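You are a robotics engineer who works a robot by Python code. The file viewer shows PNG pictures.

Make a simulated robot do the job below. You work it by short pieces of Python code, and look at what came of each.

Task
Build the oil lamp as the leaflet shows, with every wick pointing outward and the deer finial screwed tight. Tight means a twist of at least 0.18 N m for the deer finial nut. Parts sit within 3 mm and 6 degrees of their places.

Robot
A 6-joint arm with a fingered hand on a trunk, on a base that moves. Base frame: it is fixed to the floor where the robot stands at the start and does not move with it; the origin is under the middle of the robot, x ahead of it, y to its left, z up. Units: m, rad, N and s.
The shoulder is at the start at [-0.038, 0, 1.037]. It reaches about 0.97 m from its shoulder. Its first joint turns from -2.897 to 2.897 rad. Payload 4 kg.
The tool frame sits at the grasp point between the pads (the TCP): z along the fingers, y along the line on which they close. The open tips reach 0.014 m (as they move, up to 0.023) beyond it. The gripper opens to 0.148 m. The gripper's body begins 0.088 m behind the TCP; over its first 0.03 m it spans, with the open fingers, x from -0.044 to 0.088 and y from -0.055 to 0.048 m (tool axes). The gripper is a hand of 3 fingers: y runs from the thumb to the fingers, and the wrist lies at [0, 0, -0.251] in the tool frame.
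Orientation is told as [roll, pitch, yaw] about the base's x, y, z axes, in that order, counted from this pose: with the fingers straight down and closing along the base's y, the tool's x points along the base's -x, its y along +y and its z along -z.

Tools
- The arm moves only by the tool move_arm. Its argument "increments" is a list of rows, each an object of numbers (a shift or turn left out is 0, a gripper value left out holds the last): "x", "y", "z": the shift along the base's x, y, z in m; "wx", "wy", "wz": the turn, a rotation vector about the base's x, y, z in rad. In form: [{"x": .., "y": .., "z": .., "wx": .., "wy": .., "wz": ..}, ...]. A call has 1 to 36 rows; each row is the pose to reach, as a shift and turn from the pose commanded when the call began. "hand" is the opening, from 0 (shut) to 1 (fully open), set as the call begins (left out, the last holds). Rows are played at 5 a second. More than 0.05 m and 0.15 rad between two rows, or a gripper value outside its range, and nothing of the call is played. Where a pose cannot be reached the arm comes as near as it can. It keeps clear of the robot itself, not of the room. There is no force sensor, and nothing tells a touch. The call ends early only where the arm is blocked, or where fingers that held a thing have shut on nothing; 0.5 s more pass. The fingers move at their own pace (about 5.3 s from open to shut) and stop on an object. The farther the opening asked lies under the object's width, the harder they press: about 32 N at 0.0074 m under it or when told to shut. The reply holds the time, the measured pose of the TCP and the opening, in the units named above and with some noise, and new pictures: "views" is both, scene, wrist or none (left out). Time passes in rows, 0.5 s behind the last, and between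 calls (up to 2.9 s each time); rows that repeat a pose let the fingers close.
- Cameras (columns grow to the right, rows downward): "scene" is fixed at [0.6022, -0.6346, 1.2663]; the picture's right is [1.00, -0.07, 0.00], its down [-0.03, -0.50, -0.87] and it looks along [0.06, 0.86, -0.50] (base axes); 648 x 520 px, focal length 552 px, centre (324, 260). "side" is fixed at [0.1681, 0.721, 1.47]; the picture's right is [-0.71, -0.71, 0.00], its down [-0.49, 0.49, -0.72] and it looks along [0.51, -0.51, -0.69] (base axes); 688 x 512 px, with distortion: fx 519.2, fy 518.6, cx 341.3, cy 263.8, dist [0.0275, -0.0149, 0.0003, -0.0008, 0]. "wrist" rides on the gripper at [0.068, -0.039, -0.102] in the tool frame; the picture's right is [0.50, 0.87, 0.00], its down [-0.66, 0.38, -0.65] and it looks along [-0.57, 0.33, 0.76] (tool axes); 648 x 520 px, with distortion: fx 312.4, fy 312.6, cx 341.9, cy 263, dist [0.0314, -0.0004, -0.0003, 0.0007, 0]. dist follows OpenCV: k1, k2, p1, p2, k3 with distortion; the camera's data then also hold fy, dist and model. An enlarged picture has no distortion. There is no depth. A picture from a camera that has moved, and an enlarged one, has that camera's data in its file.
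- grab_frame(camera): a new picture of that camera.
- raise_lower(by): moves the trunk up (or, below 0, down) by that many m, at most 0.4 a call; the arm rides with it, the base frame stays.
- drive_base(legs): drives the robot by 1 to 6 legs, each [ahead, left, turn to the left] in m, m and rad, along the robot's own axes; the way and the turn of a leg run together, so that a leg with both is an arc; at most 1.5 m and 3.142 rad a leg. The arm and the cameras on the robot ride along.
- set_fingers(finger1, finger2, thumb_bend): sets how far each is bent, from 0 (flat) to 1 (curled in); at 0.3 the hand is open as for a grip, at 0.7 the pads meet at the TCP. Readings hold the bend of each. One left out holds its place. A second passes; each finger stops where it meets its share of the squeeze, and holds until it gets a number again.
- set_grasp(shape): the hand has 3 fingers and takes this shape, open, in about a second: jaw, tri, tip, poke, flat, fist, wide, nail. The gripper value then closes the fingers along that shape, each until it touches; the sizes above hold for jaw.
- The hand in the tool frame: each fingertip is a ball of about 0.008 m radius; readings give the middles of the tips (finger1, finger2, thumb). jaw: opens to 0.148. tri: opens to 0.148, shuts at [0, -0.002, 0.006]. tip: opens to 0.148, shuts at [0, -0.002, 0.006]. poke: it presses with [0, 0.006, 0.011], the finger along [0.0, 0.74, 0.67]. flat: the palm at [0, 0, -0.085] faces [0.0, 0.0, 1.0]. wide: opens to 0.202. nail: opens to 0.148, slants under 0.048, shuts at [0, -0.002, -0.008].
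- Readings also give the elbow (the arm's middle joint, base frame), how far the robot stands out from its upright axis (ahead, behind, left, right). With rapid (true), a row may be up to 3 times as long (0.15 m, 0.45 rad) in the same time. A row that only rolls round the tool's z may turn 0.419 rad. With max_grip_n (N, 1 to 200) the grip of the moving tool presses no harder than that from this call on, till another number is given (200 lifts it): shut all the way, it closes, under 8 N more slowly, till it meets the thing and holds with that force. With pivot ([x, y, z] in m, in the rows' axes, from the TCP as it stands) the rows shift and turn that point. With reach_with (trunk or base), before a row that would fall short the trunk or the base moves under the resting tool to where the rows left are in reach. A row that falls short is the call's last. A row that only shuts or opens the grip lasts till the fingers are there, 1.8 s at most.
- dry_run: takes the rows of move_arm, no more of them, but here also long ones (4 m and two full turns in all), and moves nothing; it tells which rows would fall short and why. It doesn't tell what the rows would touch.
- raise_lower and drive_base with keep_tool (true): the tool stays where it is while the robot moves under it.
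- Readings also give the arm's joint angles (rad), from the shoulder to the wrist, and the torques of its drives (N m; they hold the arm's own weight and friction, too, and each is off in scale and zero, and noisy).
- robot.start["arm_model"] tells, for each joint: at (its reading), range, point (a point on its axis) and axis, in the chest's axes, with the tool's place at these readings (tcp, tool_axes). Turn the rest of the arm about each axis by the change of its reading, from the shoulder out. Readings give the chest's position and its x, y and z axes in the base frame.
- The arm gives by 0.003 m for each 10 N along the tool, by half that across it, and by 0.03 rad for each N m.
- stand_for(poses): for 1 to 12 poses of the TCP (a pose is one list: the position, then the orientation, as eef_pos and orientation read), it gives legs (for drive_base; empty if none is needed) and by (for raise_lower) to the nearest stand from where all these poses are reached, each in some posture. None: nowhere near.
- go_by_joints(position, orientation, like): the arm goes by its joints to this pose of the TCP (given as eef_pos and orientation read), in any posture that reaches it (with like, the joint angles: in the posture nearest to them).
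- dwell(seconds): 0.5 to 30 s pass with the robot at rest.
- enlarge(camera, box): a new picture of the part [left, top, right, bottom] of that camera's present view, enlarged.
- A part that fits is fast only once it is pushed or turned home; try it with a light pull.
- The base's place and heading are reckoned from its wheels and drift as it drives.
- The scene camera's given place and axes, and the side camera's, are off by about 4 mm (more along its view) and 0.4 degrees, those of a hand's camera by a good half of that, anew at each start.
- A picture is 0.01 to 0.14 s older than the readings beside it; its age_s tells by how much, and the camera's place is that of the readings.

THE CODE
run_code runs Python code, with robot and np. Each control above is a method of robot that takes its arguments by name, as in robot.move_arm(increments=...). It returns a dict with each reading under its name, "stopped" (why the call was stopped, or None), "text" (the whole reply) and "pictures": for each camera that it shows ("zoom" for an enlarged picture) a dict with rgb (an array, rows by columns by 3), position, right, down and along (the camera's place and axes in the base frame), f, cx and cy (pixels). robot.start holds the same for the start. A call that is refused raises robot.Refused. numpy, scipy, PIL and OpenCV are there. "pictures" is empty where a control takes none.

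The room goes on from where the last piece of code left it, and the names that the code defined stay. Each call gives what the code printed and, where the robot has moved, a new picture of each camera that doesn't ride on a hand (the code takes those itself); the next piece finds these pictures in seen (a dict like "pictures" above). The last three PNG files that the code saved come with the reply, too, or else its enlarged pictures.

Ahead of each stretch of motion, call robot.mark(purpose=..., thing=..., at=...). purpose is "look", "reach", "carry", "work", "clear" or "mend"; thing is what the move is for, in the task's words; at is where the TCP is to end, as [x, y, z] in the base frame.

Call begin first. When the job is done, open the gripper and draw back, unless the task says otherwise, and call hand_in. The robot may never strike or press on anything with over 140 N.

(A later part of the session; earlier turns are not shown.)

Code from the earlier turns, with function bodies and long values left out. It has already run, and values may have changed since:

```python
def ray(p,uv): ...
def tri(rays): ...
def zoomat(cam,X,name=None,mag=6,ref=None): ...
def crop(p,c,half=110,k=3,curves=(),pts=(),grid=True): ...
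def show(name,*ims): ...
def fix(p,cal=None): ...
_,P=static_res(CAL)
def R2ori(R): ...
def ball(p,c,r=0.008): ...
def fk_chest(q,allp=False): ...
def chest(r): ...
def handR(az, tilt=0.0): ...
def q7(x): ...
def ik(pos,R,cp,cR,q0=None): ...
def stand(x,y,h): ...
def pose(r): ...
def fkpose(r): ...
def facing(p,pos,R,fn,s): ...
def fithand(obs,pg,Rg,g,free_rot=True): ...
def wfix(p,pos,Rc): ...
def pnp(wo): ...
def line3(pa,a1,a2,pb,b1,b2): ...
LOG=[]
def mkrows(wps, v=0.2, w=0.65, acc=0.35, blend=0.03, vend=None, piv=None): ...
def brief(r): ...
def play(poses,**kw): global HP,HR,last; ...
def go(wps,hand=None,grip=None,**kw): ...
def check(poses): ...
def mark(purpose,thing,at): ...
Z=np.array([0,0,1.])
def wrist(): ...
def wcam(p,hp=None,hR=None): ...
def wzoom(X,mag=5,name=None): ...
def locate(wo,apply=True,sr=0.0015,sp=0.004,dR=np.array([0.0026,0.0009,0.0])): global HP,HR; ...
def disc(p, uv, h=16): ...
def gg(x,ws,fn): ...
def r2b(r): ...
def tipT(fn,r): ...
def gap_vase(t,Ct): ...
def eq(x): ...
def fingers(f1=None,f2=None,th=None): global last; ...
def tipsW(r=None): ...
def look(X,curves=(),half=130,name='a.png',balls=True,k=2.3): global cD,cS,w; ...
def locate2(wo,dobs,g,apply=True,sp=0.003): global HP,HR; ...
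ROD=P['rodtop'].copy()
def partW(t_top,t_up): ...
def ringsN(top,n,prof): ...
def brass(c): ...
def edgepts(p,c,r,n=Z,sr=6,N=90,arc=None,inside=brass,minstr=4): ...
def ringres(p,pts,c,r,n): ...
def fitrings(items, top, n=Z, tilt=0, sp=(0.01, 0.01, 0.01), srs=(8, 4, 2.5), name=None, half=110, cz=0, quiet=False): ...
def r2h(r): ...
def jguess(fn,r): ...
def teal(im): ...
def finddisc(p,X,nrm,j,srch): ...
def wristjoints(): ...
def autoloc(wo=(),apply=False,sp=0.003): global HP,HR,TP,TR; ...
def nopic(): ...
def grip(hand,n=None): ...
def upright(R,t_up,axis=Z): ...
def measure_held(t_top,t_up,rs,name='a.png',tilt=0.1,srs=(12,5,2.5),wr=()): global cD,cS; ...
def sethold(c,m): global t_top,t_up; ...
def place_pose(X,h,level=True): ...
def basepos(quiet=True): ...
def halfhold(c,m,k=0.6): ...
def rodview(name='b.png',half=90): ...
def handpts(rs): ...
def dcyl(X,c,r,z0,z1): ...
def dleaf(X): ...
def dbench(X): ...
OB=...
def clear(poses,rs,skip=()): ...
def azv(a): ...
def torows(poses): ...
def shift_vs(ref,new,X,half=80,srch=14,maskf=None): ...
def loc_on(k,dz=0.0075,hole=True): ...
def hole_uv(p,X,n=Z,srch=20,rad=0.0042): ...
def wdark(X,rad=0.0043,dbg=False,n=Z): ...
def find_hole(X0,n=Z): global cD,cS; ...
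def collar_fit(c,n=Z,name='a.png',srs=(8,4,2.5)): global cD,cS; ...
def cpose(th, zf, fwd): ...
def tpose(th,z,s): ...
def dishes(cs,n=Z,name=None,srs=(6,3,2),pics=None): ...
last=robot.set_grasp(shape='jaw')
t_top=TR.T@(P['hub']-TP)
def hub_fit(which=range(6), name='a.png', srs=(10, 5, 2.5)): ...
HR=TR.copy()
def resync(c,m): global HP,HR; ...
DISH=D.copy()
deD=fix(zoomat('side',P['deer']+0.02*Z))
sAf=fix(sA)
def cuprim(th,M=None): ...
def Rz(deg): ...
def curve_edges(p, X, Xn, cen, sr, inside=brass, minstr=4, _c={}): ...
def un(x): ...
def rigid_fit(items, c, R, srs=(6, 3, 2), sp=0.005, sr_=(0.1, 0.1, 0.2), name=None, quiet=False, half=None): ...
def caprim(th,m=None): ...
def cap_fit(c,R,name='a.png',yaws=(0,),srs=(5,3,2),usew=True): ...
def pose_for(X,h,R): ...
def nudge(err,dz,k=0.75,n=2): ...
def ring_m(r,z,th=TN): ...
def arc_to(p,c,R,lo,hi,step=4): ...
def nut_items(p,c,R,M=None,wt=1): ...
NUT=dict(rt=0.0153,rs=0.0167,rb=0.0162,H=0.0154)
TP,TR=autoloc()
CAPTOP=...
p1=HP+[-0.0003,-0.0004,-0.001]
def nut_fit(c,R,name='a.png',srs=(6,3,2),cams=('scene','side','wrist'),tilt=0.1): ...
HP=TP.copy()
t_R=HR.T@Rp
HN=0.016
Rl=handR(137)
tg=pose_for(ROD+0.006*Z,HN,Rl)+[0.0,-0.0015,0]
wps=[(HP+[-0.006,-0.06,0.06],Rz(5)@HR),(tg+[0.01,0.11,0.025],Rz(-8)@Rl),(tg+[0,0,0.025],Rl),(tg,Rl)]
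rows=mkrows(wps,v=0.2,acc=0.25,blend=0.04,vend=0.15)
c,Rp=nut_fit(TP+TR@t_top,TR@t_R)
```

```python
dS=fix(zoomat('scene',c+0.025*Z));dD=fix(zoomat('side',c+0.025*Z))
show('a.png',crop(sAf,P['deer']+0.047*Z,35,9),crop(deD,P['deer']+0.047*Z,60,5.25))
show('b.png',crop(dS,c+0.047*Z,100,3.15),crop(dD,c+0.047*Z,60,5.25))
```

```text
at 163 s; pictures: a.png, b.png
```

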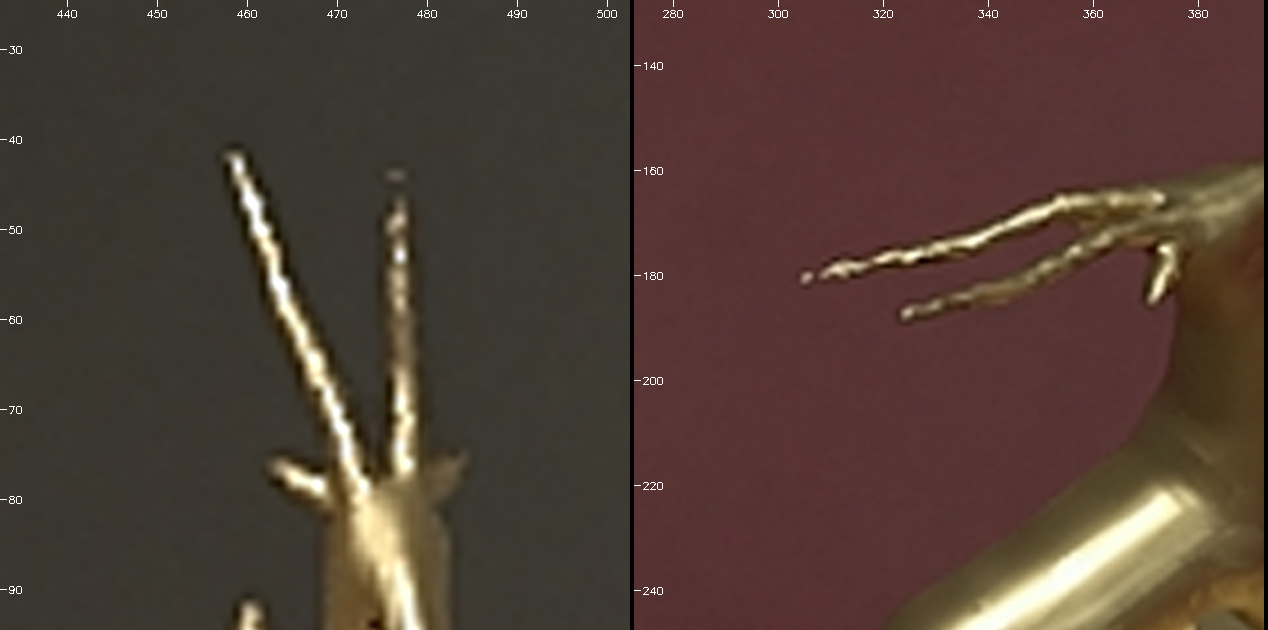

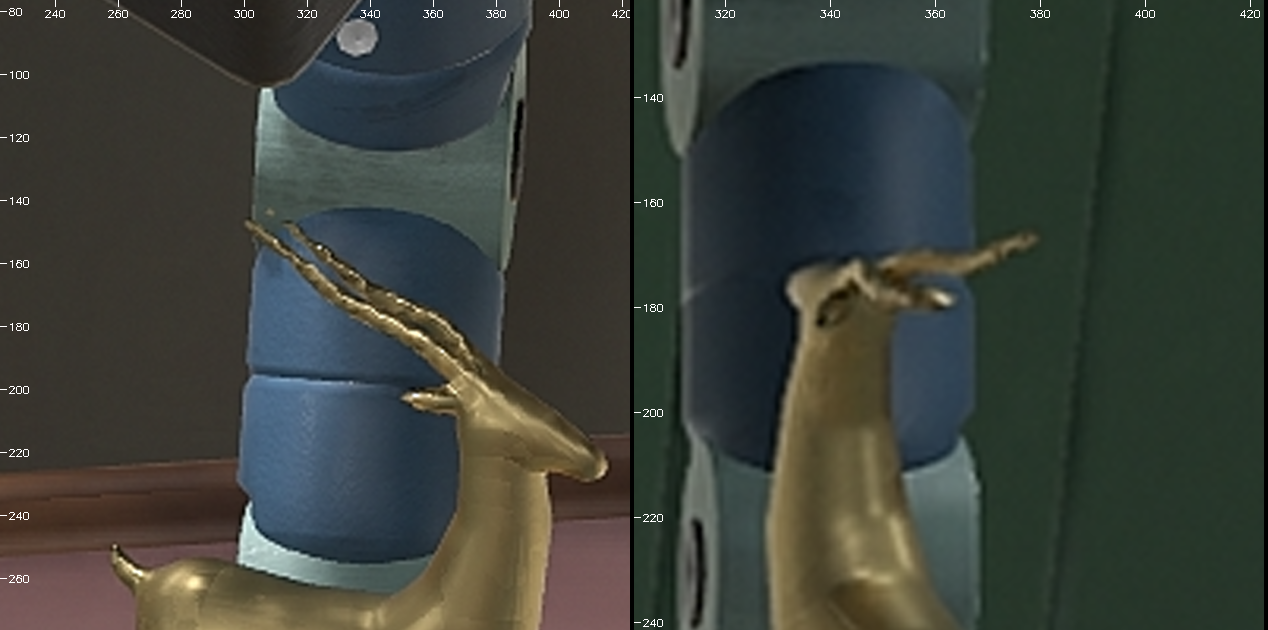

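```python
aR0,e1=tri([ray(sAf,(458.6,41.8)),ray(deD,(324.3,187.3))]);aL0,e2=tri([ray(sAf,(476.5,44)),ray(deD,(305.3,180.3))])
print(aR0-P['deer'],aL0-P['deer'],e1,e2)
aR,e1=tri([ray(dS,(301.3,147)),ray(dD,(378.7,166.7))]);aL,e2=tri([ray(dS,(308.3,143.5)),ray(dD,(362.8,178.5))])
print(aR-c,aL-c,e1,e2)
m0=Rz(57.1)@((aR0+aL0)/2-P['deer']);m1=(aR+aL)/2-c
print(m0,m1,'tilt',(m1-m0)[:2]/m0[2])
ANT=(aR0+aL0)/2-P['deer']
# refine outline model
pS=fix(zoomat('scene',c));pD=fix(zoomat('side',c));pW=wcam(wzoom(c,2.2),TP,TR);out=[]
for rt in (0.0151,0.0153,0.0155):
    o=rigid_fit([(p,*ring_m(rt,0),1) for p in (pS,pD,pW)],c,Rp,srs=(3,2),sr_=(0.1,0.1,1e-5),quiet=True);print(rt,o[2],o[0],o[1][:,2])
for rb,H in ((0.0158,0.016),(0.0162,0.016),(0.0165,0.016),(0.0158,0.0165),(0.0154,0.0165),(0.0162,0.0165)):
    Mn=dict(NUT,rb=rb,H=H);o=rigid_fit(sum([nut_items(p,c,Rp,Mn) for p in (pS,pD,pW)],[]),c,Rp,srs=(4,2),sr_=(0.1,0.1,1e-5),quiet=True);print(rb,H,o[2],o[0],o[1][:,2])
nopic()
```

```text
[-0.004   0.0027  0.054 ] [0.0036 0.0048 0.0521] [1.7157056222781824e-05, 1.7157056222500033e-05] [5.065607330817076e-05, 5.065607330822536e-05]
[-0.0049 -0.0002  0.054 ] [-0.0031  0.0055  0.0521] [1.7631232812288817e-05, 1.7631232812074247e-05] [0.0005750664356828827, 0.0005750664356826236]
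[-0.0033  0.0019  0.053 ] [-0.004   0.0026  0.053 ] tilt [-0.0131  0.0143]
0.0151 163 [0.6989 0.0014 0.9593] [-0.0213  0.0195  0.9996]
0.0153 190 [0.6988 0.0016 0.9592] [-0.0101  0.0247  0.9996]
0.0155 204 [0.6988 0.0018 0.9591] [-0.0066  0.0318  0.9995]
0.0158 0.016 173 [0.6989 0.0015 0.9591] [-0.0104  0.0272  0.9996]
0.0162 0.016 173 [0.6989 0.0017 0.9591] [-0.0086  0.0207  0.9997]
0.0165 0.016 170 [0.6989 0.0016 0.9592] [-0.008   0.0209  0.9998]
0.0158 0.0165 201 [0.6989 0.0016 0.9592] [-0.0097  0.0231  0.9997]
0.0154 0.0165 187 [0.699  0.0015 0.9591] [-0.0122  0.0289  0.9995]
0.0162 0.0165 167 [0.6988 0.0016 0.9593] [-0.0095  0.0218  0.9997]
at 163 s; pictures: a.png
```

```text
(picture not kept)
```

```python
NUT=dict(rt=0.0154,rs=0.0167,rb=0.0158,H=0.0164);HN=0.0164
e=c-HN*Rp[:,2]-ROD
nudge(e,-0.0052,k=0.8)
autoloc()
c,Rp=nut_fit(c+[-0.002,0,-0.0052],Rp,name=None);nopic()
print('in tool',TR.T@(c-TP),TR.T@Rp[:,2]);print('bottom - rod mm',(c-HN*Rp[:,2]-ROD)*1000)
```

```text
t 163.5 stop None | read+OFF-HP mm [ 1.5 -0.8  1.7] rot [ 0.0049  0.0023 -0.0033] w 0.0308 bend [0.63, 0.63, 0.62]
   tips [[0.019, 0.0107, 0.0051], [-0.0199, 0.0116, 0.005], [0.0002, -0.0227, 0.0049]] q [0.628, 0.257, 0.0, 1.754, 0.133, 0.991, -2.918] tau [0.4, -14.47, 0.61, -6.6, -0.15, -0.15, 0.05] chest [0.2266, 0.1965, 1.043]
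autoloc dp [1.5  0.97 1.06] +- [0.1  0.17 0.1 ] drot [ 0.0042  0.0026 -0.0028] ['cf10', 'cf11', 'cth0', 'cth1', 'if10', 'if11', 'if20', 'if21'] maxres 2.7 | true-read [-8.  -2.   0.6]
fit [0.6962 0.0014 0.9546] d mm [-0.68 -0.19  0.64] axis [-0.0038  0.027   0.9996] yaw 57.1 inl [(22, 25), (32, 32), (26, 31), (0, 0), (0, 0), (18, 20), (26, 27), (25, 27), (0, 0), (0, 0), (9, 12), (28, 29), (14, 25), (0, 0), (0, 0)]
in tool [0.0002 0.0004 0.0003] [-0.0184  0.026  -0.9995]
bottom - rod mm [-0.5186 -0.2553  2.3675]
at 164 s; pictures: scene, side, a.png
```

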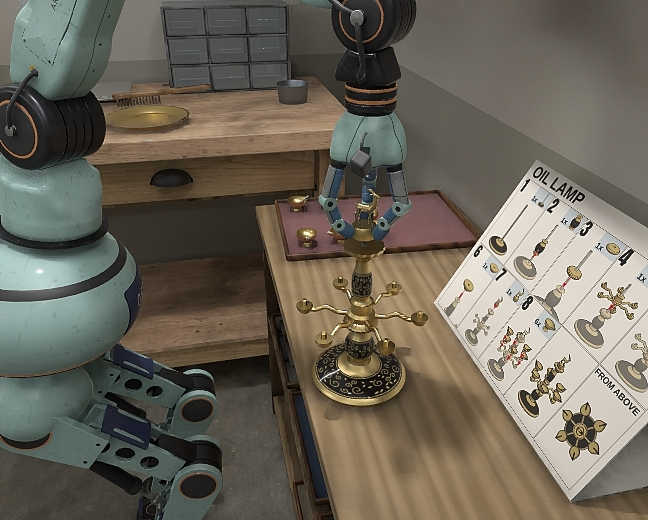

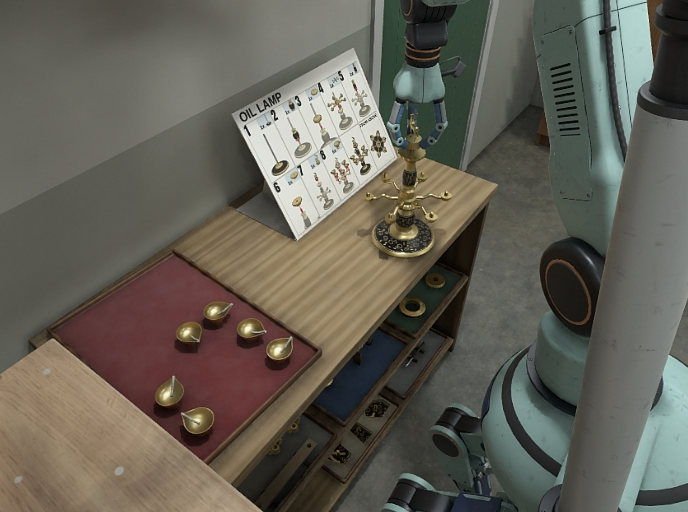

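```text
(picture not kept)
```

```python
e=c-HN*Rp[:,2]-ROD
d=np.r_[-0.7*e[:2],0]
play([(HP+d*min(1,(i+1)/2)-Z*z,HR) for i,z in enumerate((0.0015,0.003,0.0048,0.0066))])
autoloc()
c,Rp=nut_fit(TP+TR@np.array([0.0002,0.0004,0.0]),Rp,srs=(8,3,2))
print('in tool',TR.T@(c-TP),TR.T@Rp[:,2]);print('bottom - rod mm',(c-HN*Rp[:,2]-ROD)*1000)
```

```text
t 164.7 stop None | read+OFF-HP mm [ 1.5  0.4 -0. ] rot [ 0.0062  0.0038 -0.0013] w 0.031 bend [0.63, 0.63, 0.62]
   tips [[0.019, 0.0107, 0.0051], [-0.0199, 0.0116, 0.005], [0.0002, -0.0227, 0.0049]] q [0.627, 0.265, 0.0, 1.765, 0.134, 0.972, -2.918] tau [0.77, -14.4, 0.73, -6.12, 0.03, 0.03, 0.0] chest [0.2267, 0.1964, 1.043]
autoloc dp [1.11 1.55 0.54] +- [0.1  0.16 0.1 ] drot [ 0.0056  0.0039 -0.0009] ['cf10', 'cf11', 'cth0', 'cth1', 'if10', 'if11', 'if20', 'if21'] maxres 2.4 | true-read [-8.4 -2.5  1.7]
fit [0.6963 0.002  0.9475] d mm [ 0.14 -0.17 -0.21] axis [-0.0057  0.0307  0.9995] yaw 57.1 inl [(22, 25), (31, 31), (21, 30), (0, 0), (0, 0), (19, 20), (25, 29), (24, 26), (0, 0), (0, 0), (10, 16), (27, 28), (20, 26), (0, 0), (0, 0)]
in tool [0.0002 0.0002 0.0002] [-0.02    0.0318 -0.9993]
bottom - rod mm [-0.3995  0.3208 -4.6652]
at 165 s; pictures: scene, side, a.png
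```

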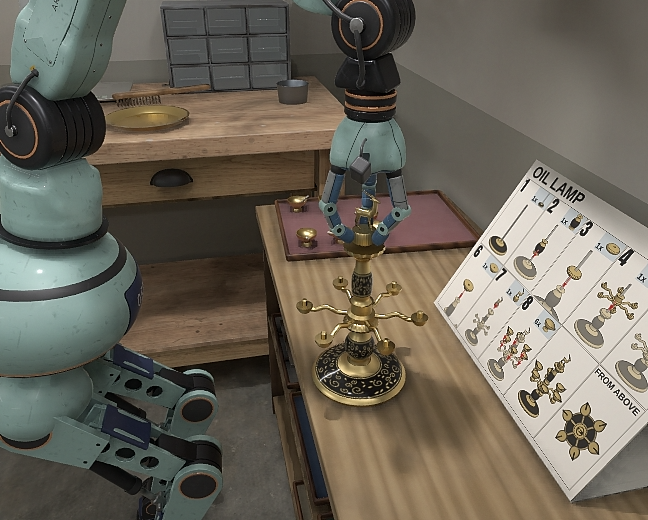

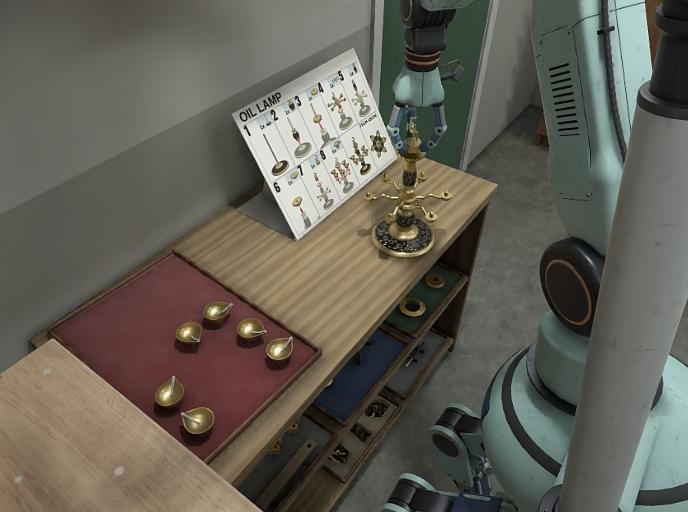

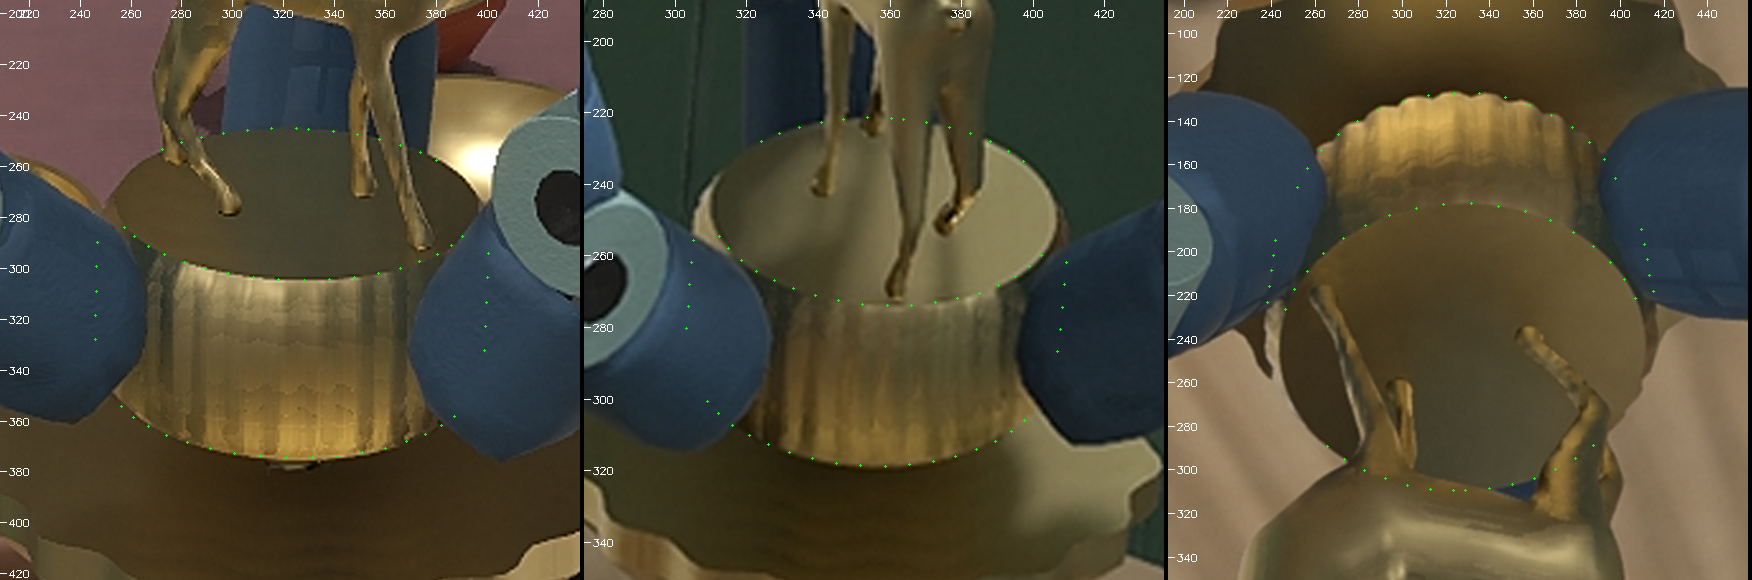

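```python
def nut_state(guess=None,name=None):
    global c,Rp
    autoloc()
    c,Rp=nut_fit(TP+TR@np.array([0.0002,0.0003,-0.0003]) if guess is None else guess,np.eye(3),srs=(8,3,2),name=name)
    print('in tool',TR.T@(c-TP),TR.T@Rp[:,2],'| bottom - rod mm',np.round((c-HN*Rp[:,2]-ROD)*1000,2),'gap',round((c[2]-HN-CAPTOP[2])*1000,2),'| hand-rod',np.round((TP-ROD)*1000,2))
    if not name: nopic()
play([(HP-Z*z,HR) for z in (0.0012,0.0024,0.0033)])
nut_state()
```

```text
t 165.6 stop None | read+OFF-HP mm [1.6 0.5 1.5] rot [ 0.0062  0.0038 -0.0013] w 0.0315 bend [0.63, 0.63, 0.62]
   tips [[0.019, 0.0107, 0.0051], [-0.0182, 0.0108, 0.0047], [0.0002, -0.0227, 0.0049]] q [0.627, 0.269, 0.0, 1.765, 0.136, 0.967, -2.918] tau [0.32, -12.57, 0.75, -5.46, -0.24, 0.08, 0.03] chest [0.2264, 0.1966, 1.043]
autoloc dp [1.51 1.05 2.27] +- [0.09 0.16 0.1 ] drot [ 0.006   0.0046 -0.0018] ['cf10', 'cf11', 'cth0', 'cth1', 'if10', 'if11', 'if20', 'if21'] maxres 1.9 | true-read [-8.1 -3.1  2. ]
fit [0.6968 0.0013 0.9461] d mm [ 0.16 -0.35 -0.41] axis [-0.0009 -0.0011  1.    ] yaw -0.0 inl [(20, 23), (32, 33), (25, 30), (0, 0), (0, 0), (20, 22), (31, 32), (24, 26), (0, 0), (1, 1), (9, 13), (29, 29), (10, 21), (0, 1), (0, 0)]
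in tool [ 0.0003 -0.0001  0.0001] [ 0.0002  0.0074 -1.    ] | bottom - rod mm [ 0.02  0.09 -6.13] gap 5.43 | hand-rod [ 0.2   0.37 10.38]
at 166 s; pictures: scene, side, a.png
```

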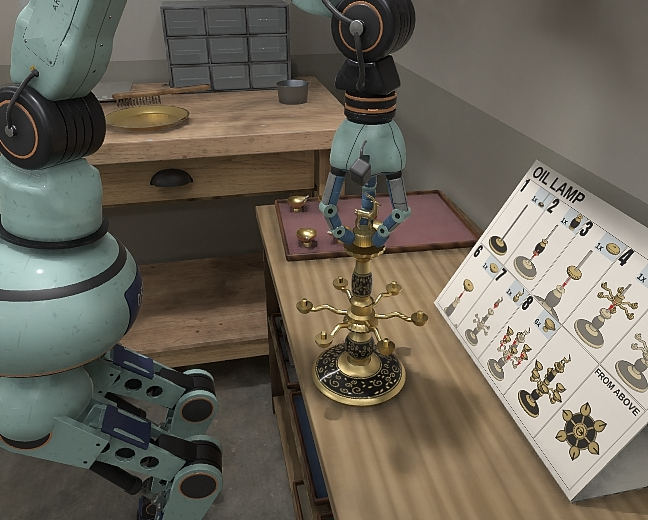

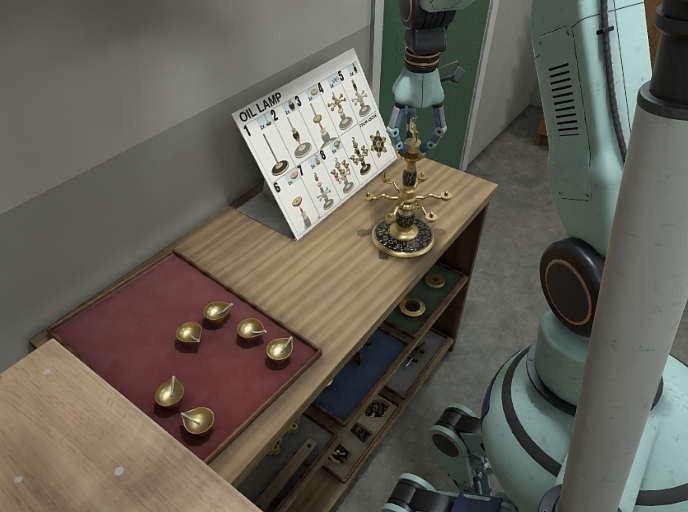

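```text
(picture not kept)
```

```python
def roll_rows(ang,d=(0,0,0),wmax=0.40,ramp=(0.35,0.7)):
    n=max(0,int(np.ceil(abs(ang)/wmax-2*sum(ramp))));s=np.r_[ramp,np.ones(n),ramp[::-1]];u=np.cumsum(s)/s.sum();d=np.array(d,float)
    return [dict(x=float(d[0]*k),y=float(d[1]*k),z=float(d[2]*k),wz=float(ang*k)) for k in u]
def roll(ang,d=(0,0,0),pre=0,wmax=0.40,ramp=(0.35,0.7),**kw):
    global HP,HR,last
    rows=[dict(x=0.0)]*pre+roll_rows(ang,d,wmax,ramp)
    r=robot.move_arm(increments=rows,**kw);last=r;HP=HP+np.array(d,float);HR=Rz(np.degrees(ang))@HR;LOG.append((HP.copy(),HR.copy(),r));brief(r)
    if r['stopped']: print(r['text']);raise RuntimeError('stopped')
rr=roll_rows(-5.82,(0,0,-0.001));print(len(rr),np.diff([r['wz'] for r in rr]))
print(robot.dry_run(increments=rr)['text'][:900])
print(last["joints allow a turn about the tool's z of"])
baseS0=fix(zoomat('scene',np.r_[ROD[:2],0.715],mag=5));baseD0=fix(zoomat('side',np.r_[ROD[:2],0.715]))
DISH1=dishes(DISH);print(DISH1, np.degrees(np.arctan2(*(DISH1-ROD)[:,[1,0]].T)))
```

```text
17 [-0.2698 -0.3854 -0.3854 -0.3854 -0.3854 -0.3854 -0.3854 -0.3854 -0.3854 -0.3854 -0.3854 -0.3854 -0.3854 -0.3854 -0.2698 -0.1349]
every row is in reach
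fingertips at the last pose, as now bent (base frame): [[0.688, -0.01, 0.937], [0.699, 0.025, 0.937], [0.725, -0.002, 0.937]]
[5.934, 0.0]
fit [ 0.7193 -0.077   0.8186] d mm [ 0.013  -0.0032 -0.0652] axis [-0. -0.  1.] inl [(73, 80), (69, 80)]
fit [ 0.7761 -0.0184  0.8187] d mm [ 0.0577  0.037  -0.0388] axis [-0. -0.  1.] inl [(79, 86), (64, 72)]
fit [0.7537 0.06   0.8189] d mm [-0.0075  0.0484 -0.0504] axis [-0. -0.  1.] inl [(79, 83), (81, 89)]
fit [0.6746 0.08   0.8189] d mm [ 0.0331  0.1005 -0.0459] axis [-0. -0.  1.] inl [(79, 86), (77, 84)]
fit [0.6178 0.0214 0.8188] d mm [-0.0696  0.0903 -0.0214] axis [-0. -0.  1.] inl [(78, 86), (84, 87)]
fit [ 0.6402 -0.057   0.8187] d mm [ 0.0711  0.0129 -0.059 ] axis [-0. -0.  1.] inl [(69, 79), (83, 87)]
[[ 0.7193 -0.077   0.8186]
 [ 0.7761 -0.0184  0.8187]
 [ 0.7537  0.06    0.8189]
 [ 0.6746  0.08    0.8189]
 [ 0.6178  0.0214  0.8188]
 [ 0.6402 -0.057   0.8187]] [ -73.8759  -13.8622   45.9     105.6883  165.6269 -134.1447]
at 166 s; pictures: scene, side, 727_zoom.png, 728_zoom.png, 729_zoom.png
```

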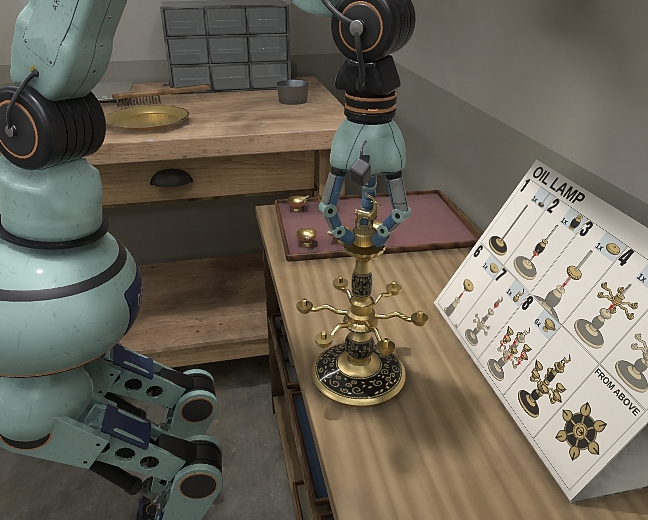

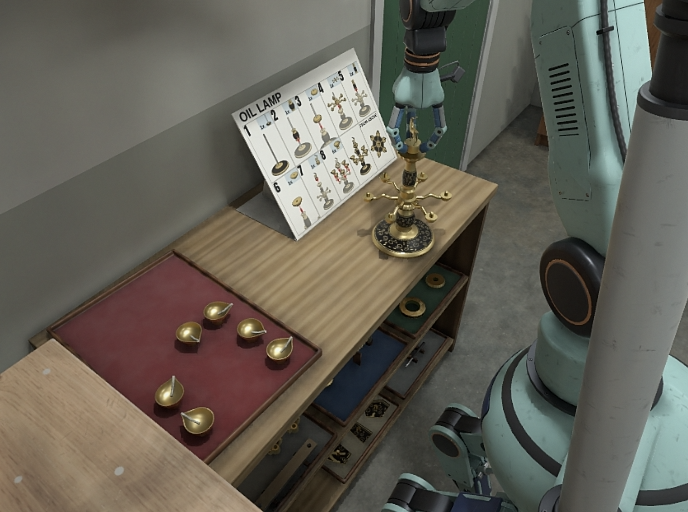

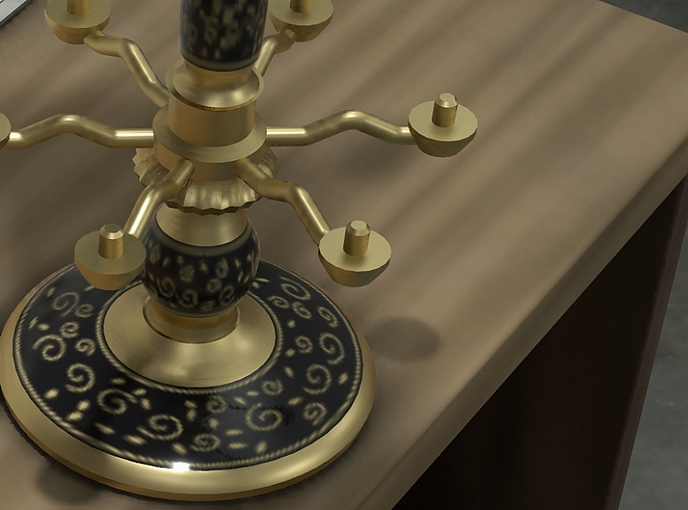

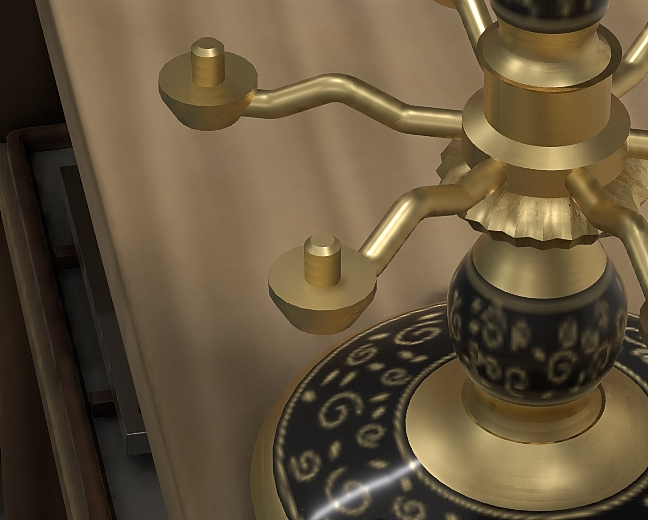

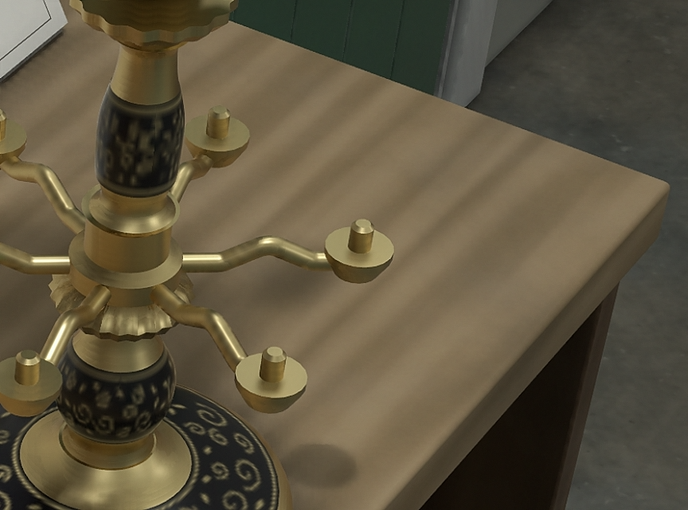

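```python
mark('work','deer finial',np.r_[ROD[:2],0.945])
z_before=c[2]
try:
    roll(-2.094,(0,0,-0.0002))
except robot.Refused as ex:
    print('refused',ex)
nut_state(name='a.png')
```

```text
t 167.5 stop None | read+OFF-HP mm [0.8 0.6 0.9] rot [-0.0011 -0.0066 -0.0023] w 0.0315 bend [0.63, 0.63, 0.62]
   tips [[0.019, 0.0107, 0.0051], [-0.0192, 0.0106, 0.0051], [-0.0002, -0.0207, 0.0054]] q [0.627, 0.262, 0.0, 1.777, 0.134, 0.949, -0.822] tau [0.42, -12.97, 0.57, -4.9, 0.02, 0.38, 0.07] chest [0.2265, 0.1965, 1.043]
autoloc dp [0.99 0.57 1.47] +- [0.1  0.15 0.1 ] drot [-0.0016 -0.0059 -0.0023] ['cf20', 'cf21', 'cth0', 'cth1', 'if10', 'if11', 'ith0', 'ith1'] maxres 1.3 | true-read [-7.8 -3.7  1.8]
fit [0.6967 0.0013 0.9457] d mm [ 0.08 -0.13  0.18] axis [ 0.0002 -0.0021  1.    ] yaw 0.0 inl [(21, 25), (29, 30), (23, 30), (0, 0), (0, 0), (19, 26), (32, 34), (24, 25), (0, 0), (1, 1), (8, 9), (30, 30), (15, 24), (0, 0), (0, 1)]
in tool [ 0.0001  0.0003 -0.0005] [-0.0054  0.0048 -1.    ] | bottom - rod mm [-0.02  0.08 -6.55] gap 5.01 | hand-rod [-0.32 -0.11  9.37]
at 167 s; pictures: scene, side, a.png
```

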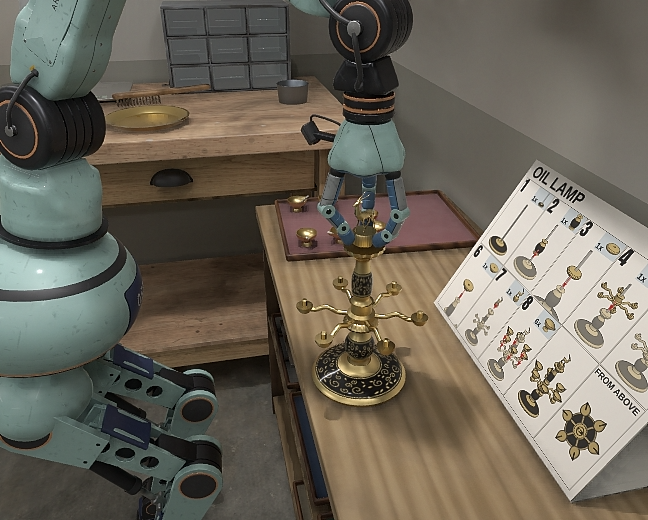

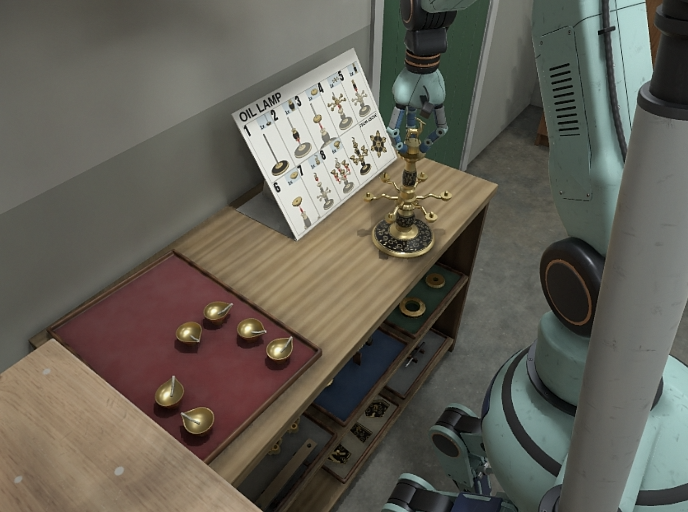

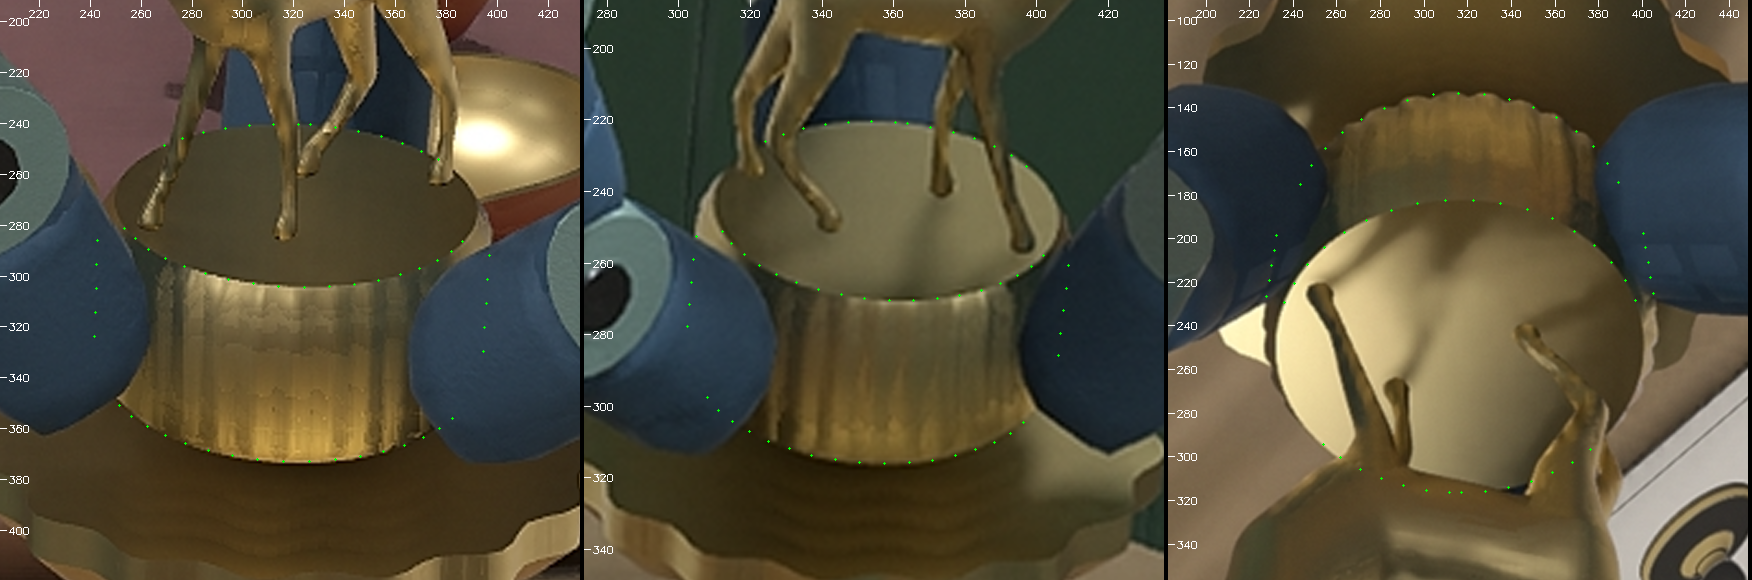

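```python
roll(-3.75,(0,0,-0.0003))
nut_state(name='a.png');print(last["joints allow a turn about the tool's z of"])
```

```text
t 170.3 stop None | read+OFF-HP mm [ 1.3 -0.4  1.1] rot [ 0.0044  0.0038 -0.0025] w 0.0317 bend [0.63, 0.63, 0.62]
   tips [[0.019, 0.0107, 0.0051], [-0.0192, 0.0106, 0.0051], [-0.0002, -0.0207, 0.0054]] q [0.625, 0.271, 0.0, 1.766, 0.134, 0.965, 2.927] tau [0.82, -13.75, 0.67, -4.95, 0.08, 1.18, 0.12] chest [0.2267, 0.1963, 1.043]
autoloc dp [1.61 1.01 0.97] +- [0.09 0.14 0.08] drot [ 0.0042  0.004  -0.0028] ['cf10', 'cf11', 'cth0', 'cth1', 'if10', 'if11', 'if20', 'if21', 'ith0'] maxres 1.5 | true-read [-7.7 -2.3  1.1]
fit [0.6967 0.0011 0.945 ] d mm [-0.01 -0.37  0.3 ] axis [-0.0021 -0.0015  1.    ] yaw -0.0 inl [(20, 24), (32, 32), (16, 20), (0, 0), (0, 0), (17, 24), (22, 24), (18, 18), (1, 4), (0, 0), (8, 13), (25, 25), (13, 25), (0, 0), (0, 0)]
in tool [ 0.0006  0.0002 -0.0006] [-0.0007  0.0066 -1.    ] | bottom - rod mm [-0.03 -0.11 -7.22] gap 4.33 | hand-rod [0.3  0.33 8.58]
[0.0, -5.934]
at 170 s; pictures: scene, side, a.png
```

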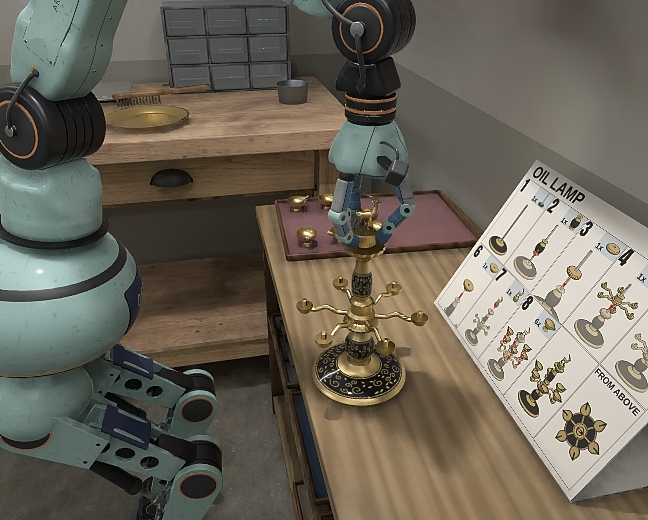

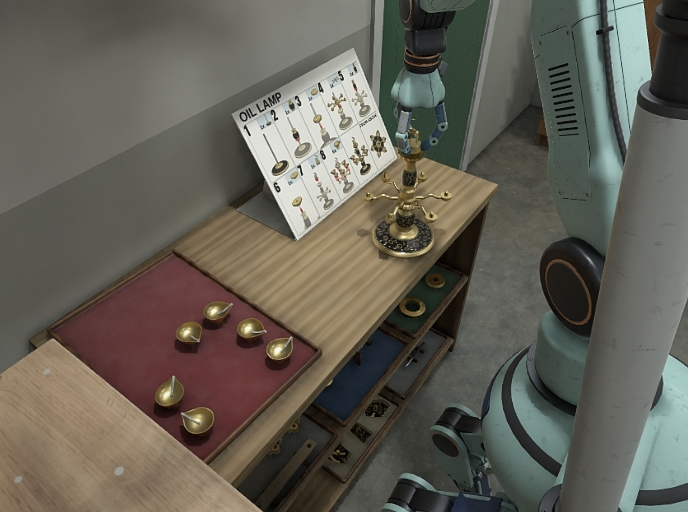

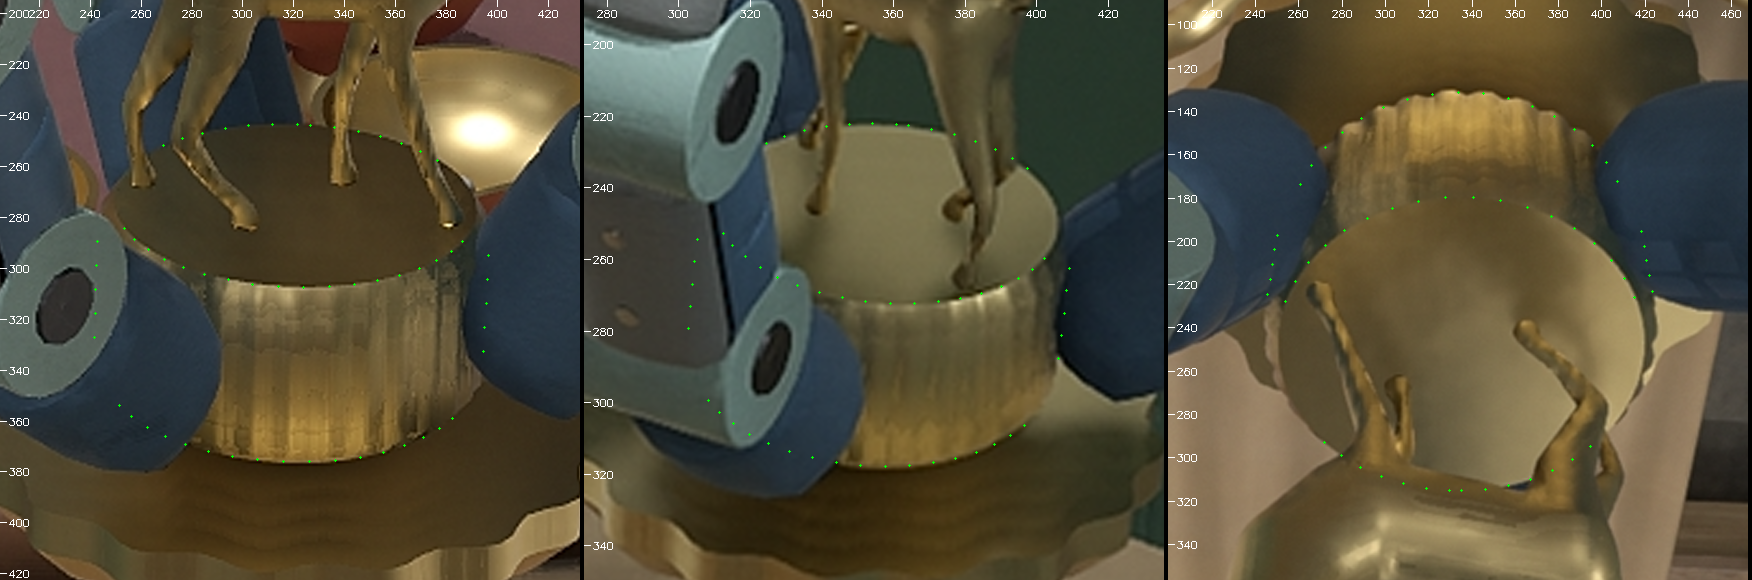

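```python
roll(5.84,(0,0,0),pre=1,hand=r2h(0.030))
nut_state(guess=c,name='a.png')
```

```text
t 175.0 stop None | read+OFF-HP mm [-0.  -0.2  0.2] rot [ 0.0099 -0.0011  0.0017] w 0.0442 bend [0.58, 0.58, 0.58]
   tips [[0.0254, 0.0153, 0.006], [-0.0257, 0.0154, 0.0054], [-0.0003, -0.03, 0.0066]] q [0.628, 0.269, 0.0, 1.772, 0.141, 0.96, -2.925] tau [1.21, -14.3, 0.84, -6.07, -0.01, -0.16, 0.05] chest [0.2266, 0.1965, 1.043]
autoloc dp [1.89 0.77 0.65] +- [0.09 0.16 0.1 ] drot [0.0097 0.0001 0.0011] ['cf10', 'cf11', 'cth0', 'cth1', 'if10', 'if11', 'if20', 'if21'] maxres 1.8 | true-read [-6.1 -2.7  1.7]
fit [0.6969 0.0013 0.9449] d mm [ 0.19  0.24 -0.07] axis [-0.0012 -0.0025  1.    ] yaw -0.0 inl [(19, 24), (34, 34), (28, 31), (10, 10), (10, 10), (20, 25), (31, 31), (24, 24), (10, 10), (10, 10), (6, 15), (7, 21), (15, 28), (8, 9), (0, 2)]
in tool [ 0.0003  0.0003 -0.0008] [-0.0044  0.0059 -1.    ] | bottom - rod mm [ 0.15  0.14 -7.3 ] gap 4.26 | hand-rod [0.57 0.09 8.26]
at 175 s; pictures: scene, side, a.png
```

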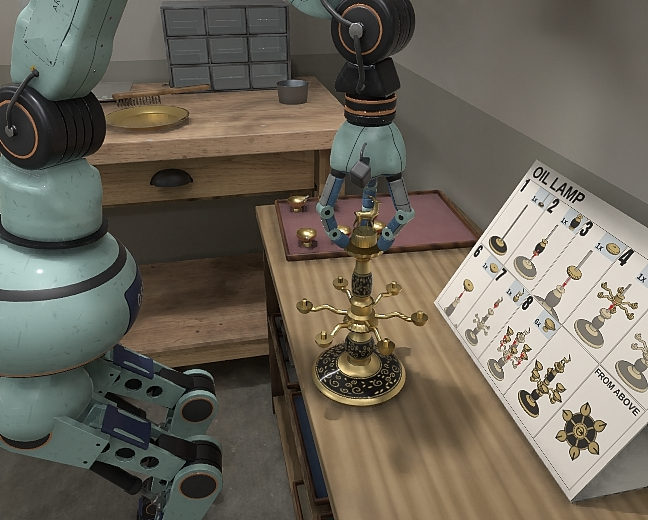

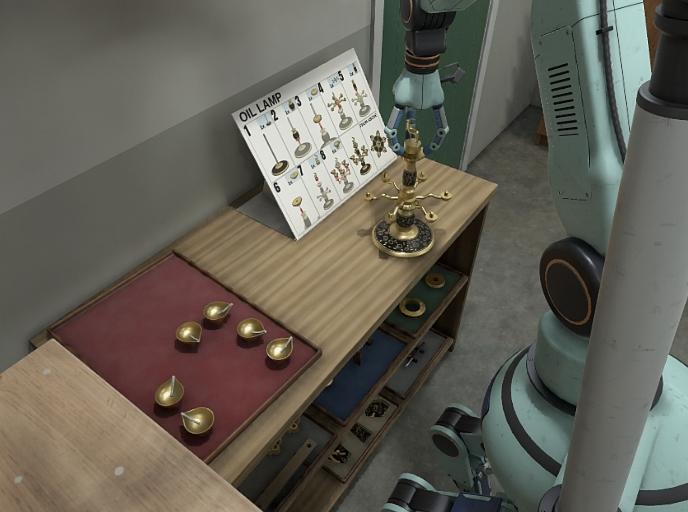

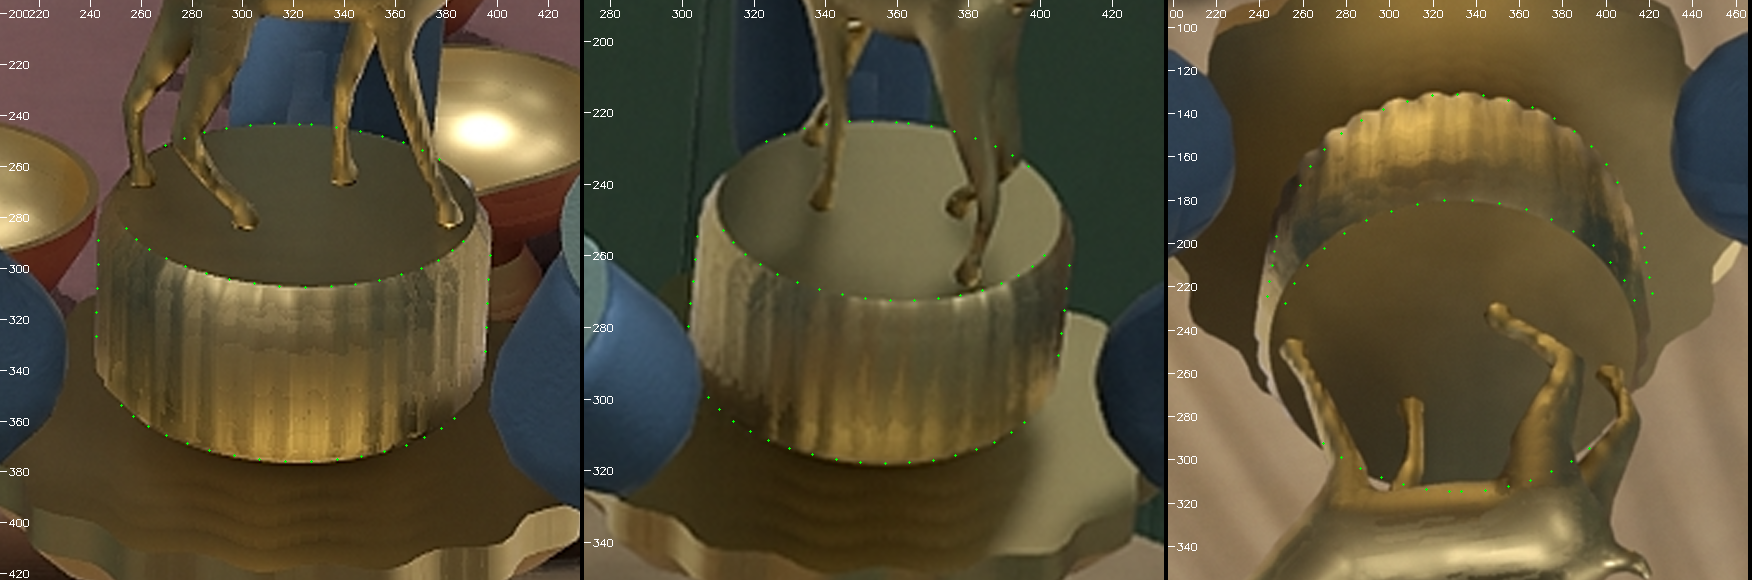

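```python
roll(-5.84,(0,0,-0.001),pre=1,hand=0.0,max_grip_n=12)
nut_state(guess=c-0.00116*Z)
gap=c[2]-HN-CAPTOP[2]
if 0.0027<gap<0.0035 and np.hypot(*(c-ROD)[:2])<0.001:
    roll(5.84,(0,0,0.0002),pre=1,hand=r2h(0.029))
    nut_state(guess=c)
    if np.hypot(*(TP-c)[:2])<0.0013:
        roll(-5.84,(0,0,-0.001),pre=1,hand=0.0)
        nut_state(guess=c-0.00116*Z,name='a.png')
```

```text
t 179.9 stop None | read+OFF-HP mm [ 0.2  0.6 -1. ] rot [ 0.005   0.0057 -0.0045] w 0.0289 bend [0.63, 0.63, 0.62]
   tips [[0.0184, 0.0114, 0.0065], [-0.0193, 0.0111, 0.0058], [0.0001, -0.0229, 0.0057]] q [0.627, 0.276, 0.0, 1.766, 0.134, 0.962, 2.929] tau [0.14, -13.94, 0.65, -7.14, 0.26, -0.88, 0.08] chest [0.2263, 0.1966, 1.043]
autoloc dp [ 1.03  0.39 -0.25] +- [0.09 0.14 0.09] drot [ 0.0047  0.0056 -0.0051] ['cf10', 'cf11', 'cth0', 'cth1', 'if10', 'if11', 'if20', 'if21', 'ith0'] maxres 1.3 | true-read [-7.1 -3.9  2. ]
fit [0.6967 0.0011 0.9438] d mm [-0.22 -0.18  0.07] axis [ 0.0013 -0.0021  1.    ] yaw 0.0 inl [(21, 23), (35, 35), (18, 23), (0, 0), (0, 0), (20, 24), (23, 25), (15, 17), (0, 1), (0, 0), (10, 16), (31, 31), (18, 25), (1, 1), (0, 0)]
in tool [-0.0003 -0.0001 -0.0017] [-0.0012  0.0049 -1.    ] | bottom - rod mm [-0.11 -0.04 -8.38] gap 3.18 | hand-rod [-0.28 -0.29  6.35]
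t 184.5 stop None | read+OFF-HP mm [ 0.4  0.5 -0.7] rot [0.0035 0.0008 0.0027] w 0.0425 bend [0.58, 0.59, 0.58]
   tips [[0.026, 0.014, 0.006], [-0.0258, 0.0147, 0.0055], [0.0005, -0.0295, 0.0057]] q [0.625, 0.272, 0.0, 1.772, 0.134, 0.956, -2.918] tau [0.44, -13.76, 0.71, -6.31, -0.22, 0.05, 0.01] chest [0.2265, 0.1965, 1.043]
autoloc dp [ 1.08  1.01 -0.22] +- [0.09 0.16 0.1 ] drot [0.0034 0.0021 0.002 ] ['cf10', 'cf11', 'cth0', 'cth1', 'if10', 'if11', 'if20', 'if21'] maxres 1.7 | true-read [-7.3 -3.2  1.7]
fit [0.6968 0.0013 0.9438] d mm [ 0.15  0.14 -0.05] axis [-0.001  -0.0013  1.    ] yaw -0.0 inl [(23, 25), (32, 32), (30, 31), (8, 8), (10, 10), (23, 27), (30, 32), (23, 29), (10, 10), (9, 10), (8, 14), (30, 30), (16, 30), (8, 10), (9, 10)]
in tool [ 0.     -0.0004 -0.0014] [ 0.0006  0.0037 -1.    ] | bottom - rod mm [ 0.07  0.08 -8.44] gap 3.12 | hand-rod [-0.24  0.33  6.58]
t 189.4 stop None | read+OFF-HP mm [ 1.4  0.9 -1.8] rot [ 0.0054 -0.0028 -0.0045] w 0.0294 bend [0.63, 0.63, 0.62]
   tips [[0.0189, 0.0108, 0.0064], [-0.0185, 0.0111, 0.0054], [0.0001, -0.0222, 0.0059]] q [0.627, 0.272, 0.0, 1.775, 0.14, 0.949, 2.923] tau [2.33, -15.89, 0.61, -7.1, -0.72, -0.58, 0.06] chest [0.2267, 0.1968, 1.043]
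autoloc dp [ 1.45  0.95 -0.83] +- [0.09 0.13 0.09] drot [ 0.0049 -0.0019 -0.0039] ['cf10', 'cf11', 'cth0', 'cth1', 'if10', 'if11', 'if20', 'if21', 'ith0'] maxres 2.4 | true-read [-7.9 -3.6  2.2]
fit [0.6968 0.0011 0.9427] d mm [-0.03 -0.19  0.04] axis [-0.0017 -0.002   1.    ] yaw -0.0 inl [(21, 23), (35, 35), (20, 23), (0, 0), (0, 0), (22, 24), (21, 25), (17, 17), (0, 8), (0, 0), (12, 15), (30, 30), (15, 24), (0, 1), (1, 1)]
in tool [ 0.0004 -0.     -0.0019] [-0.0029  0.0007 -1.    ] | bottom - rod mm [ 0.05 -0.1  -9.55] gap 2.01 | hand-rod [0.14 0.27 4.98]
at 189 s; pictures: scene, side, a.png
```

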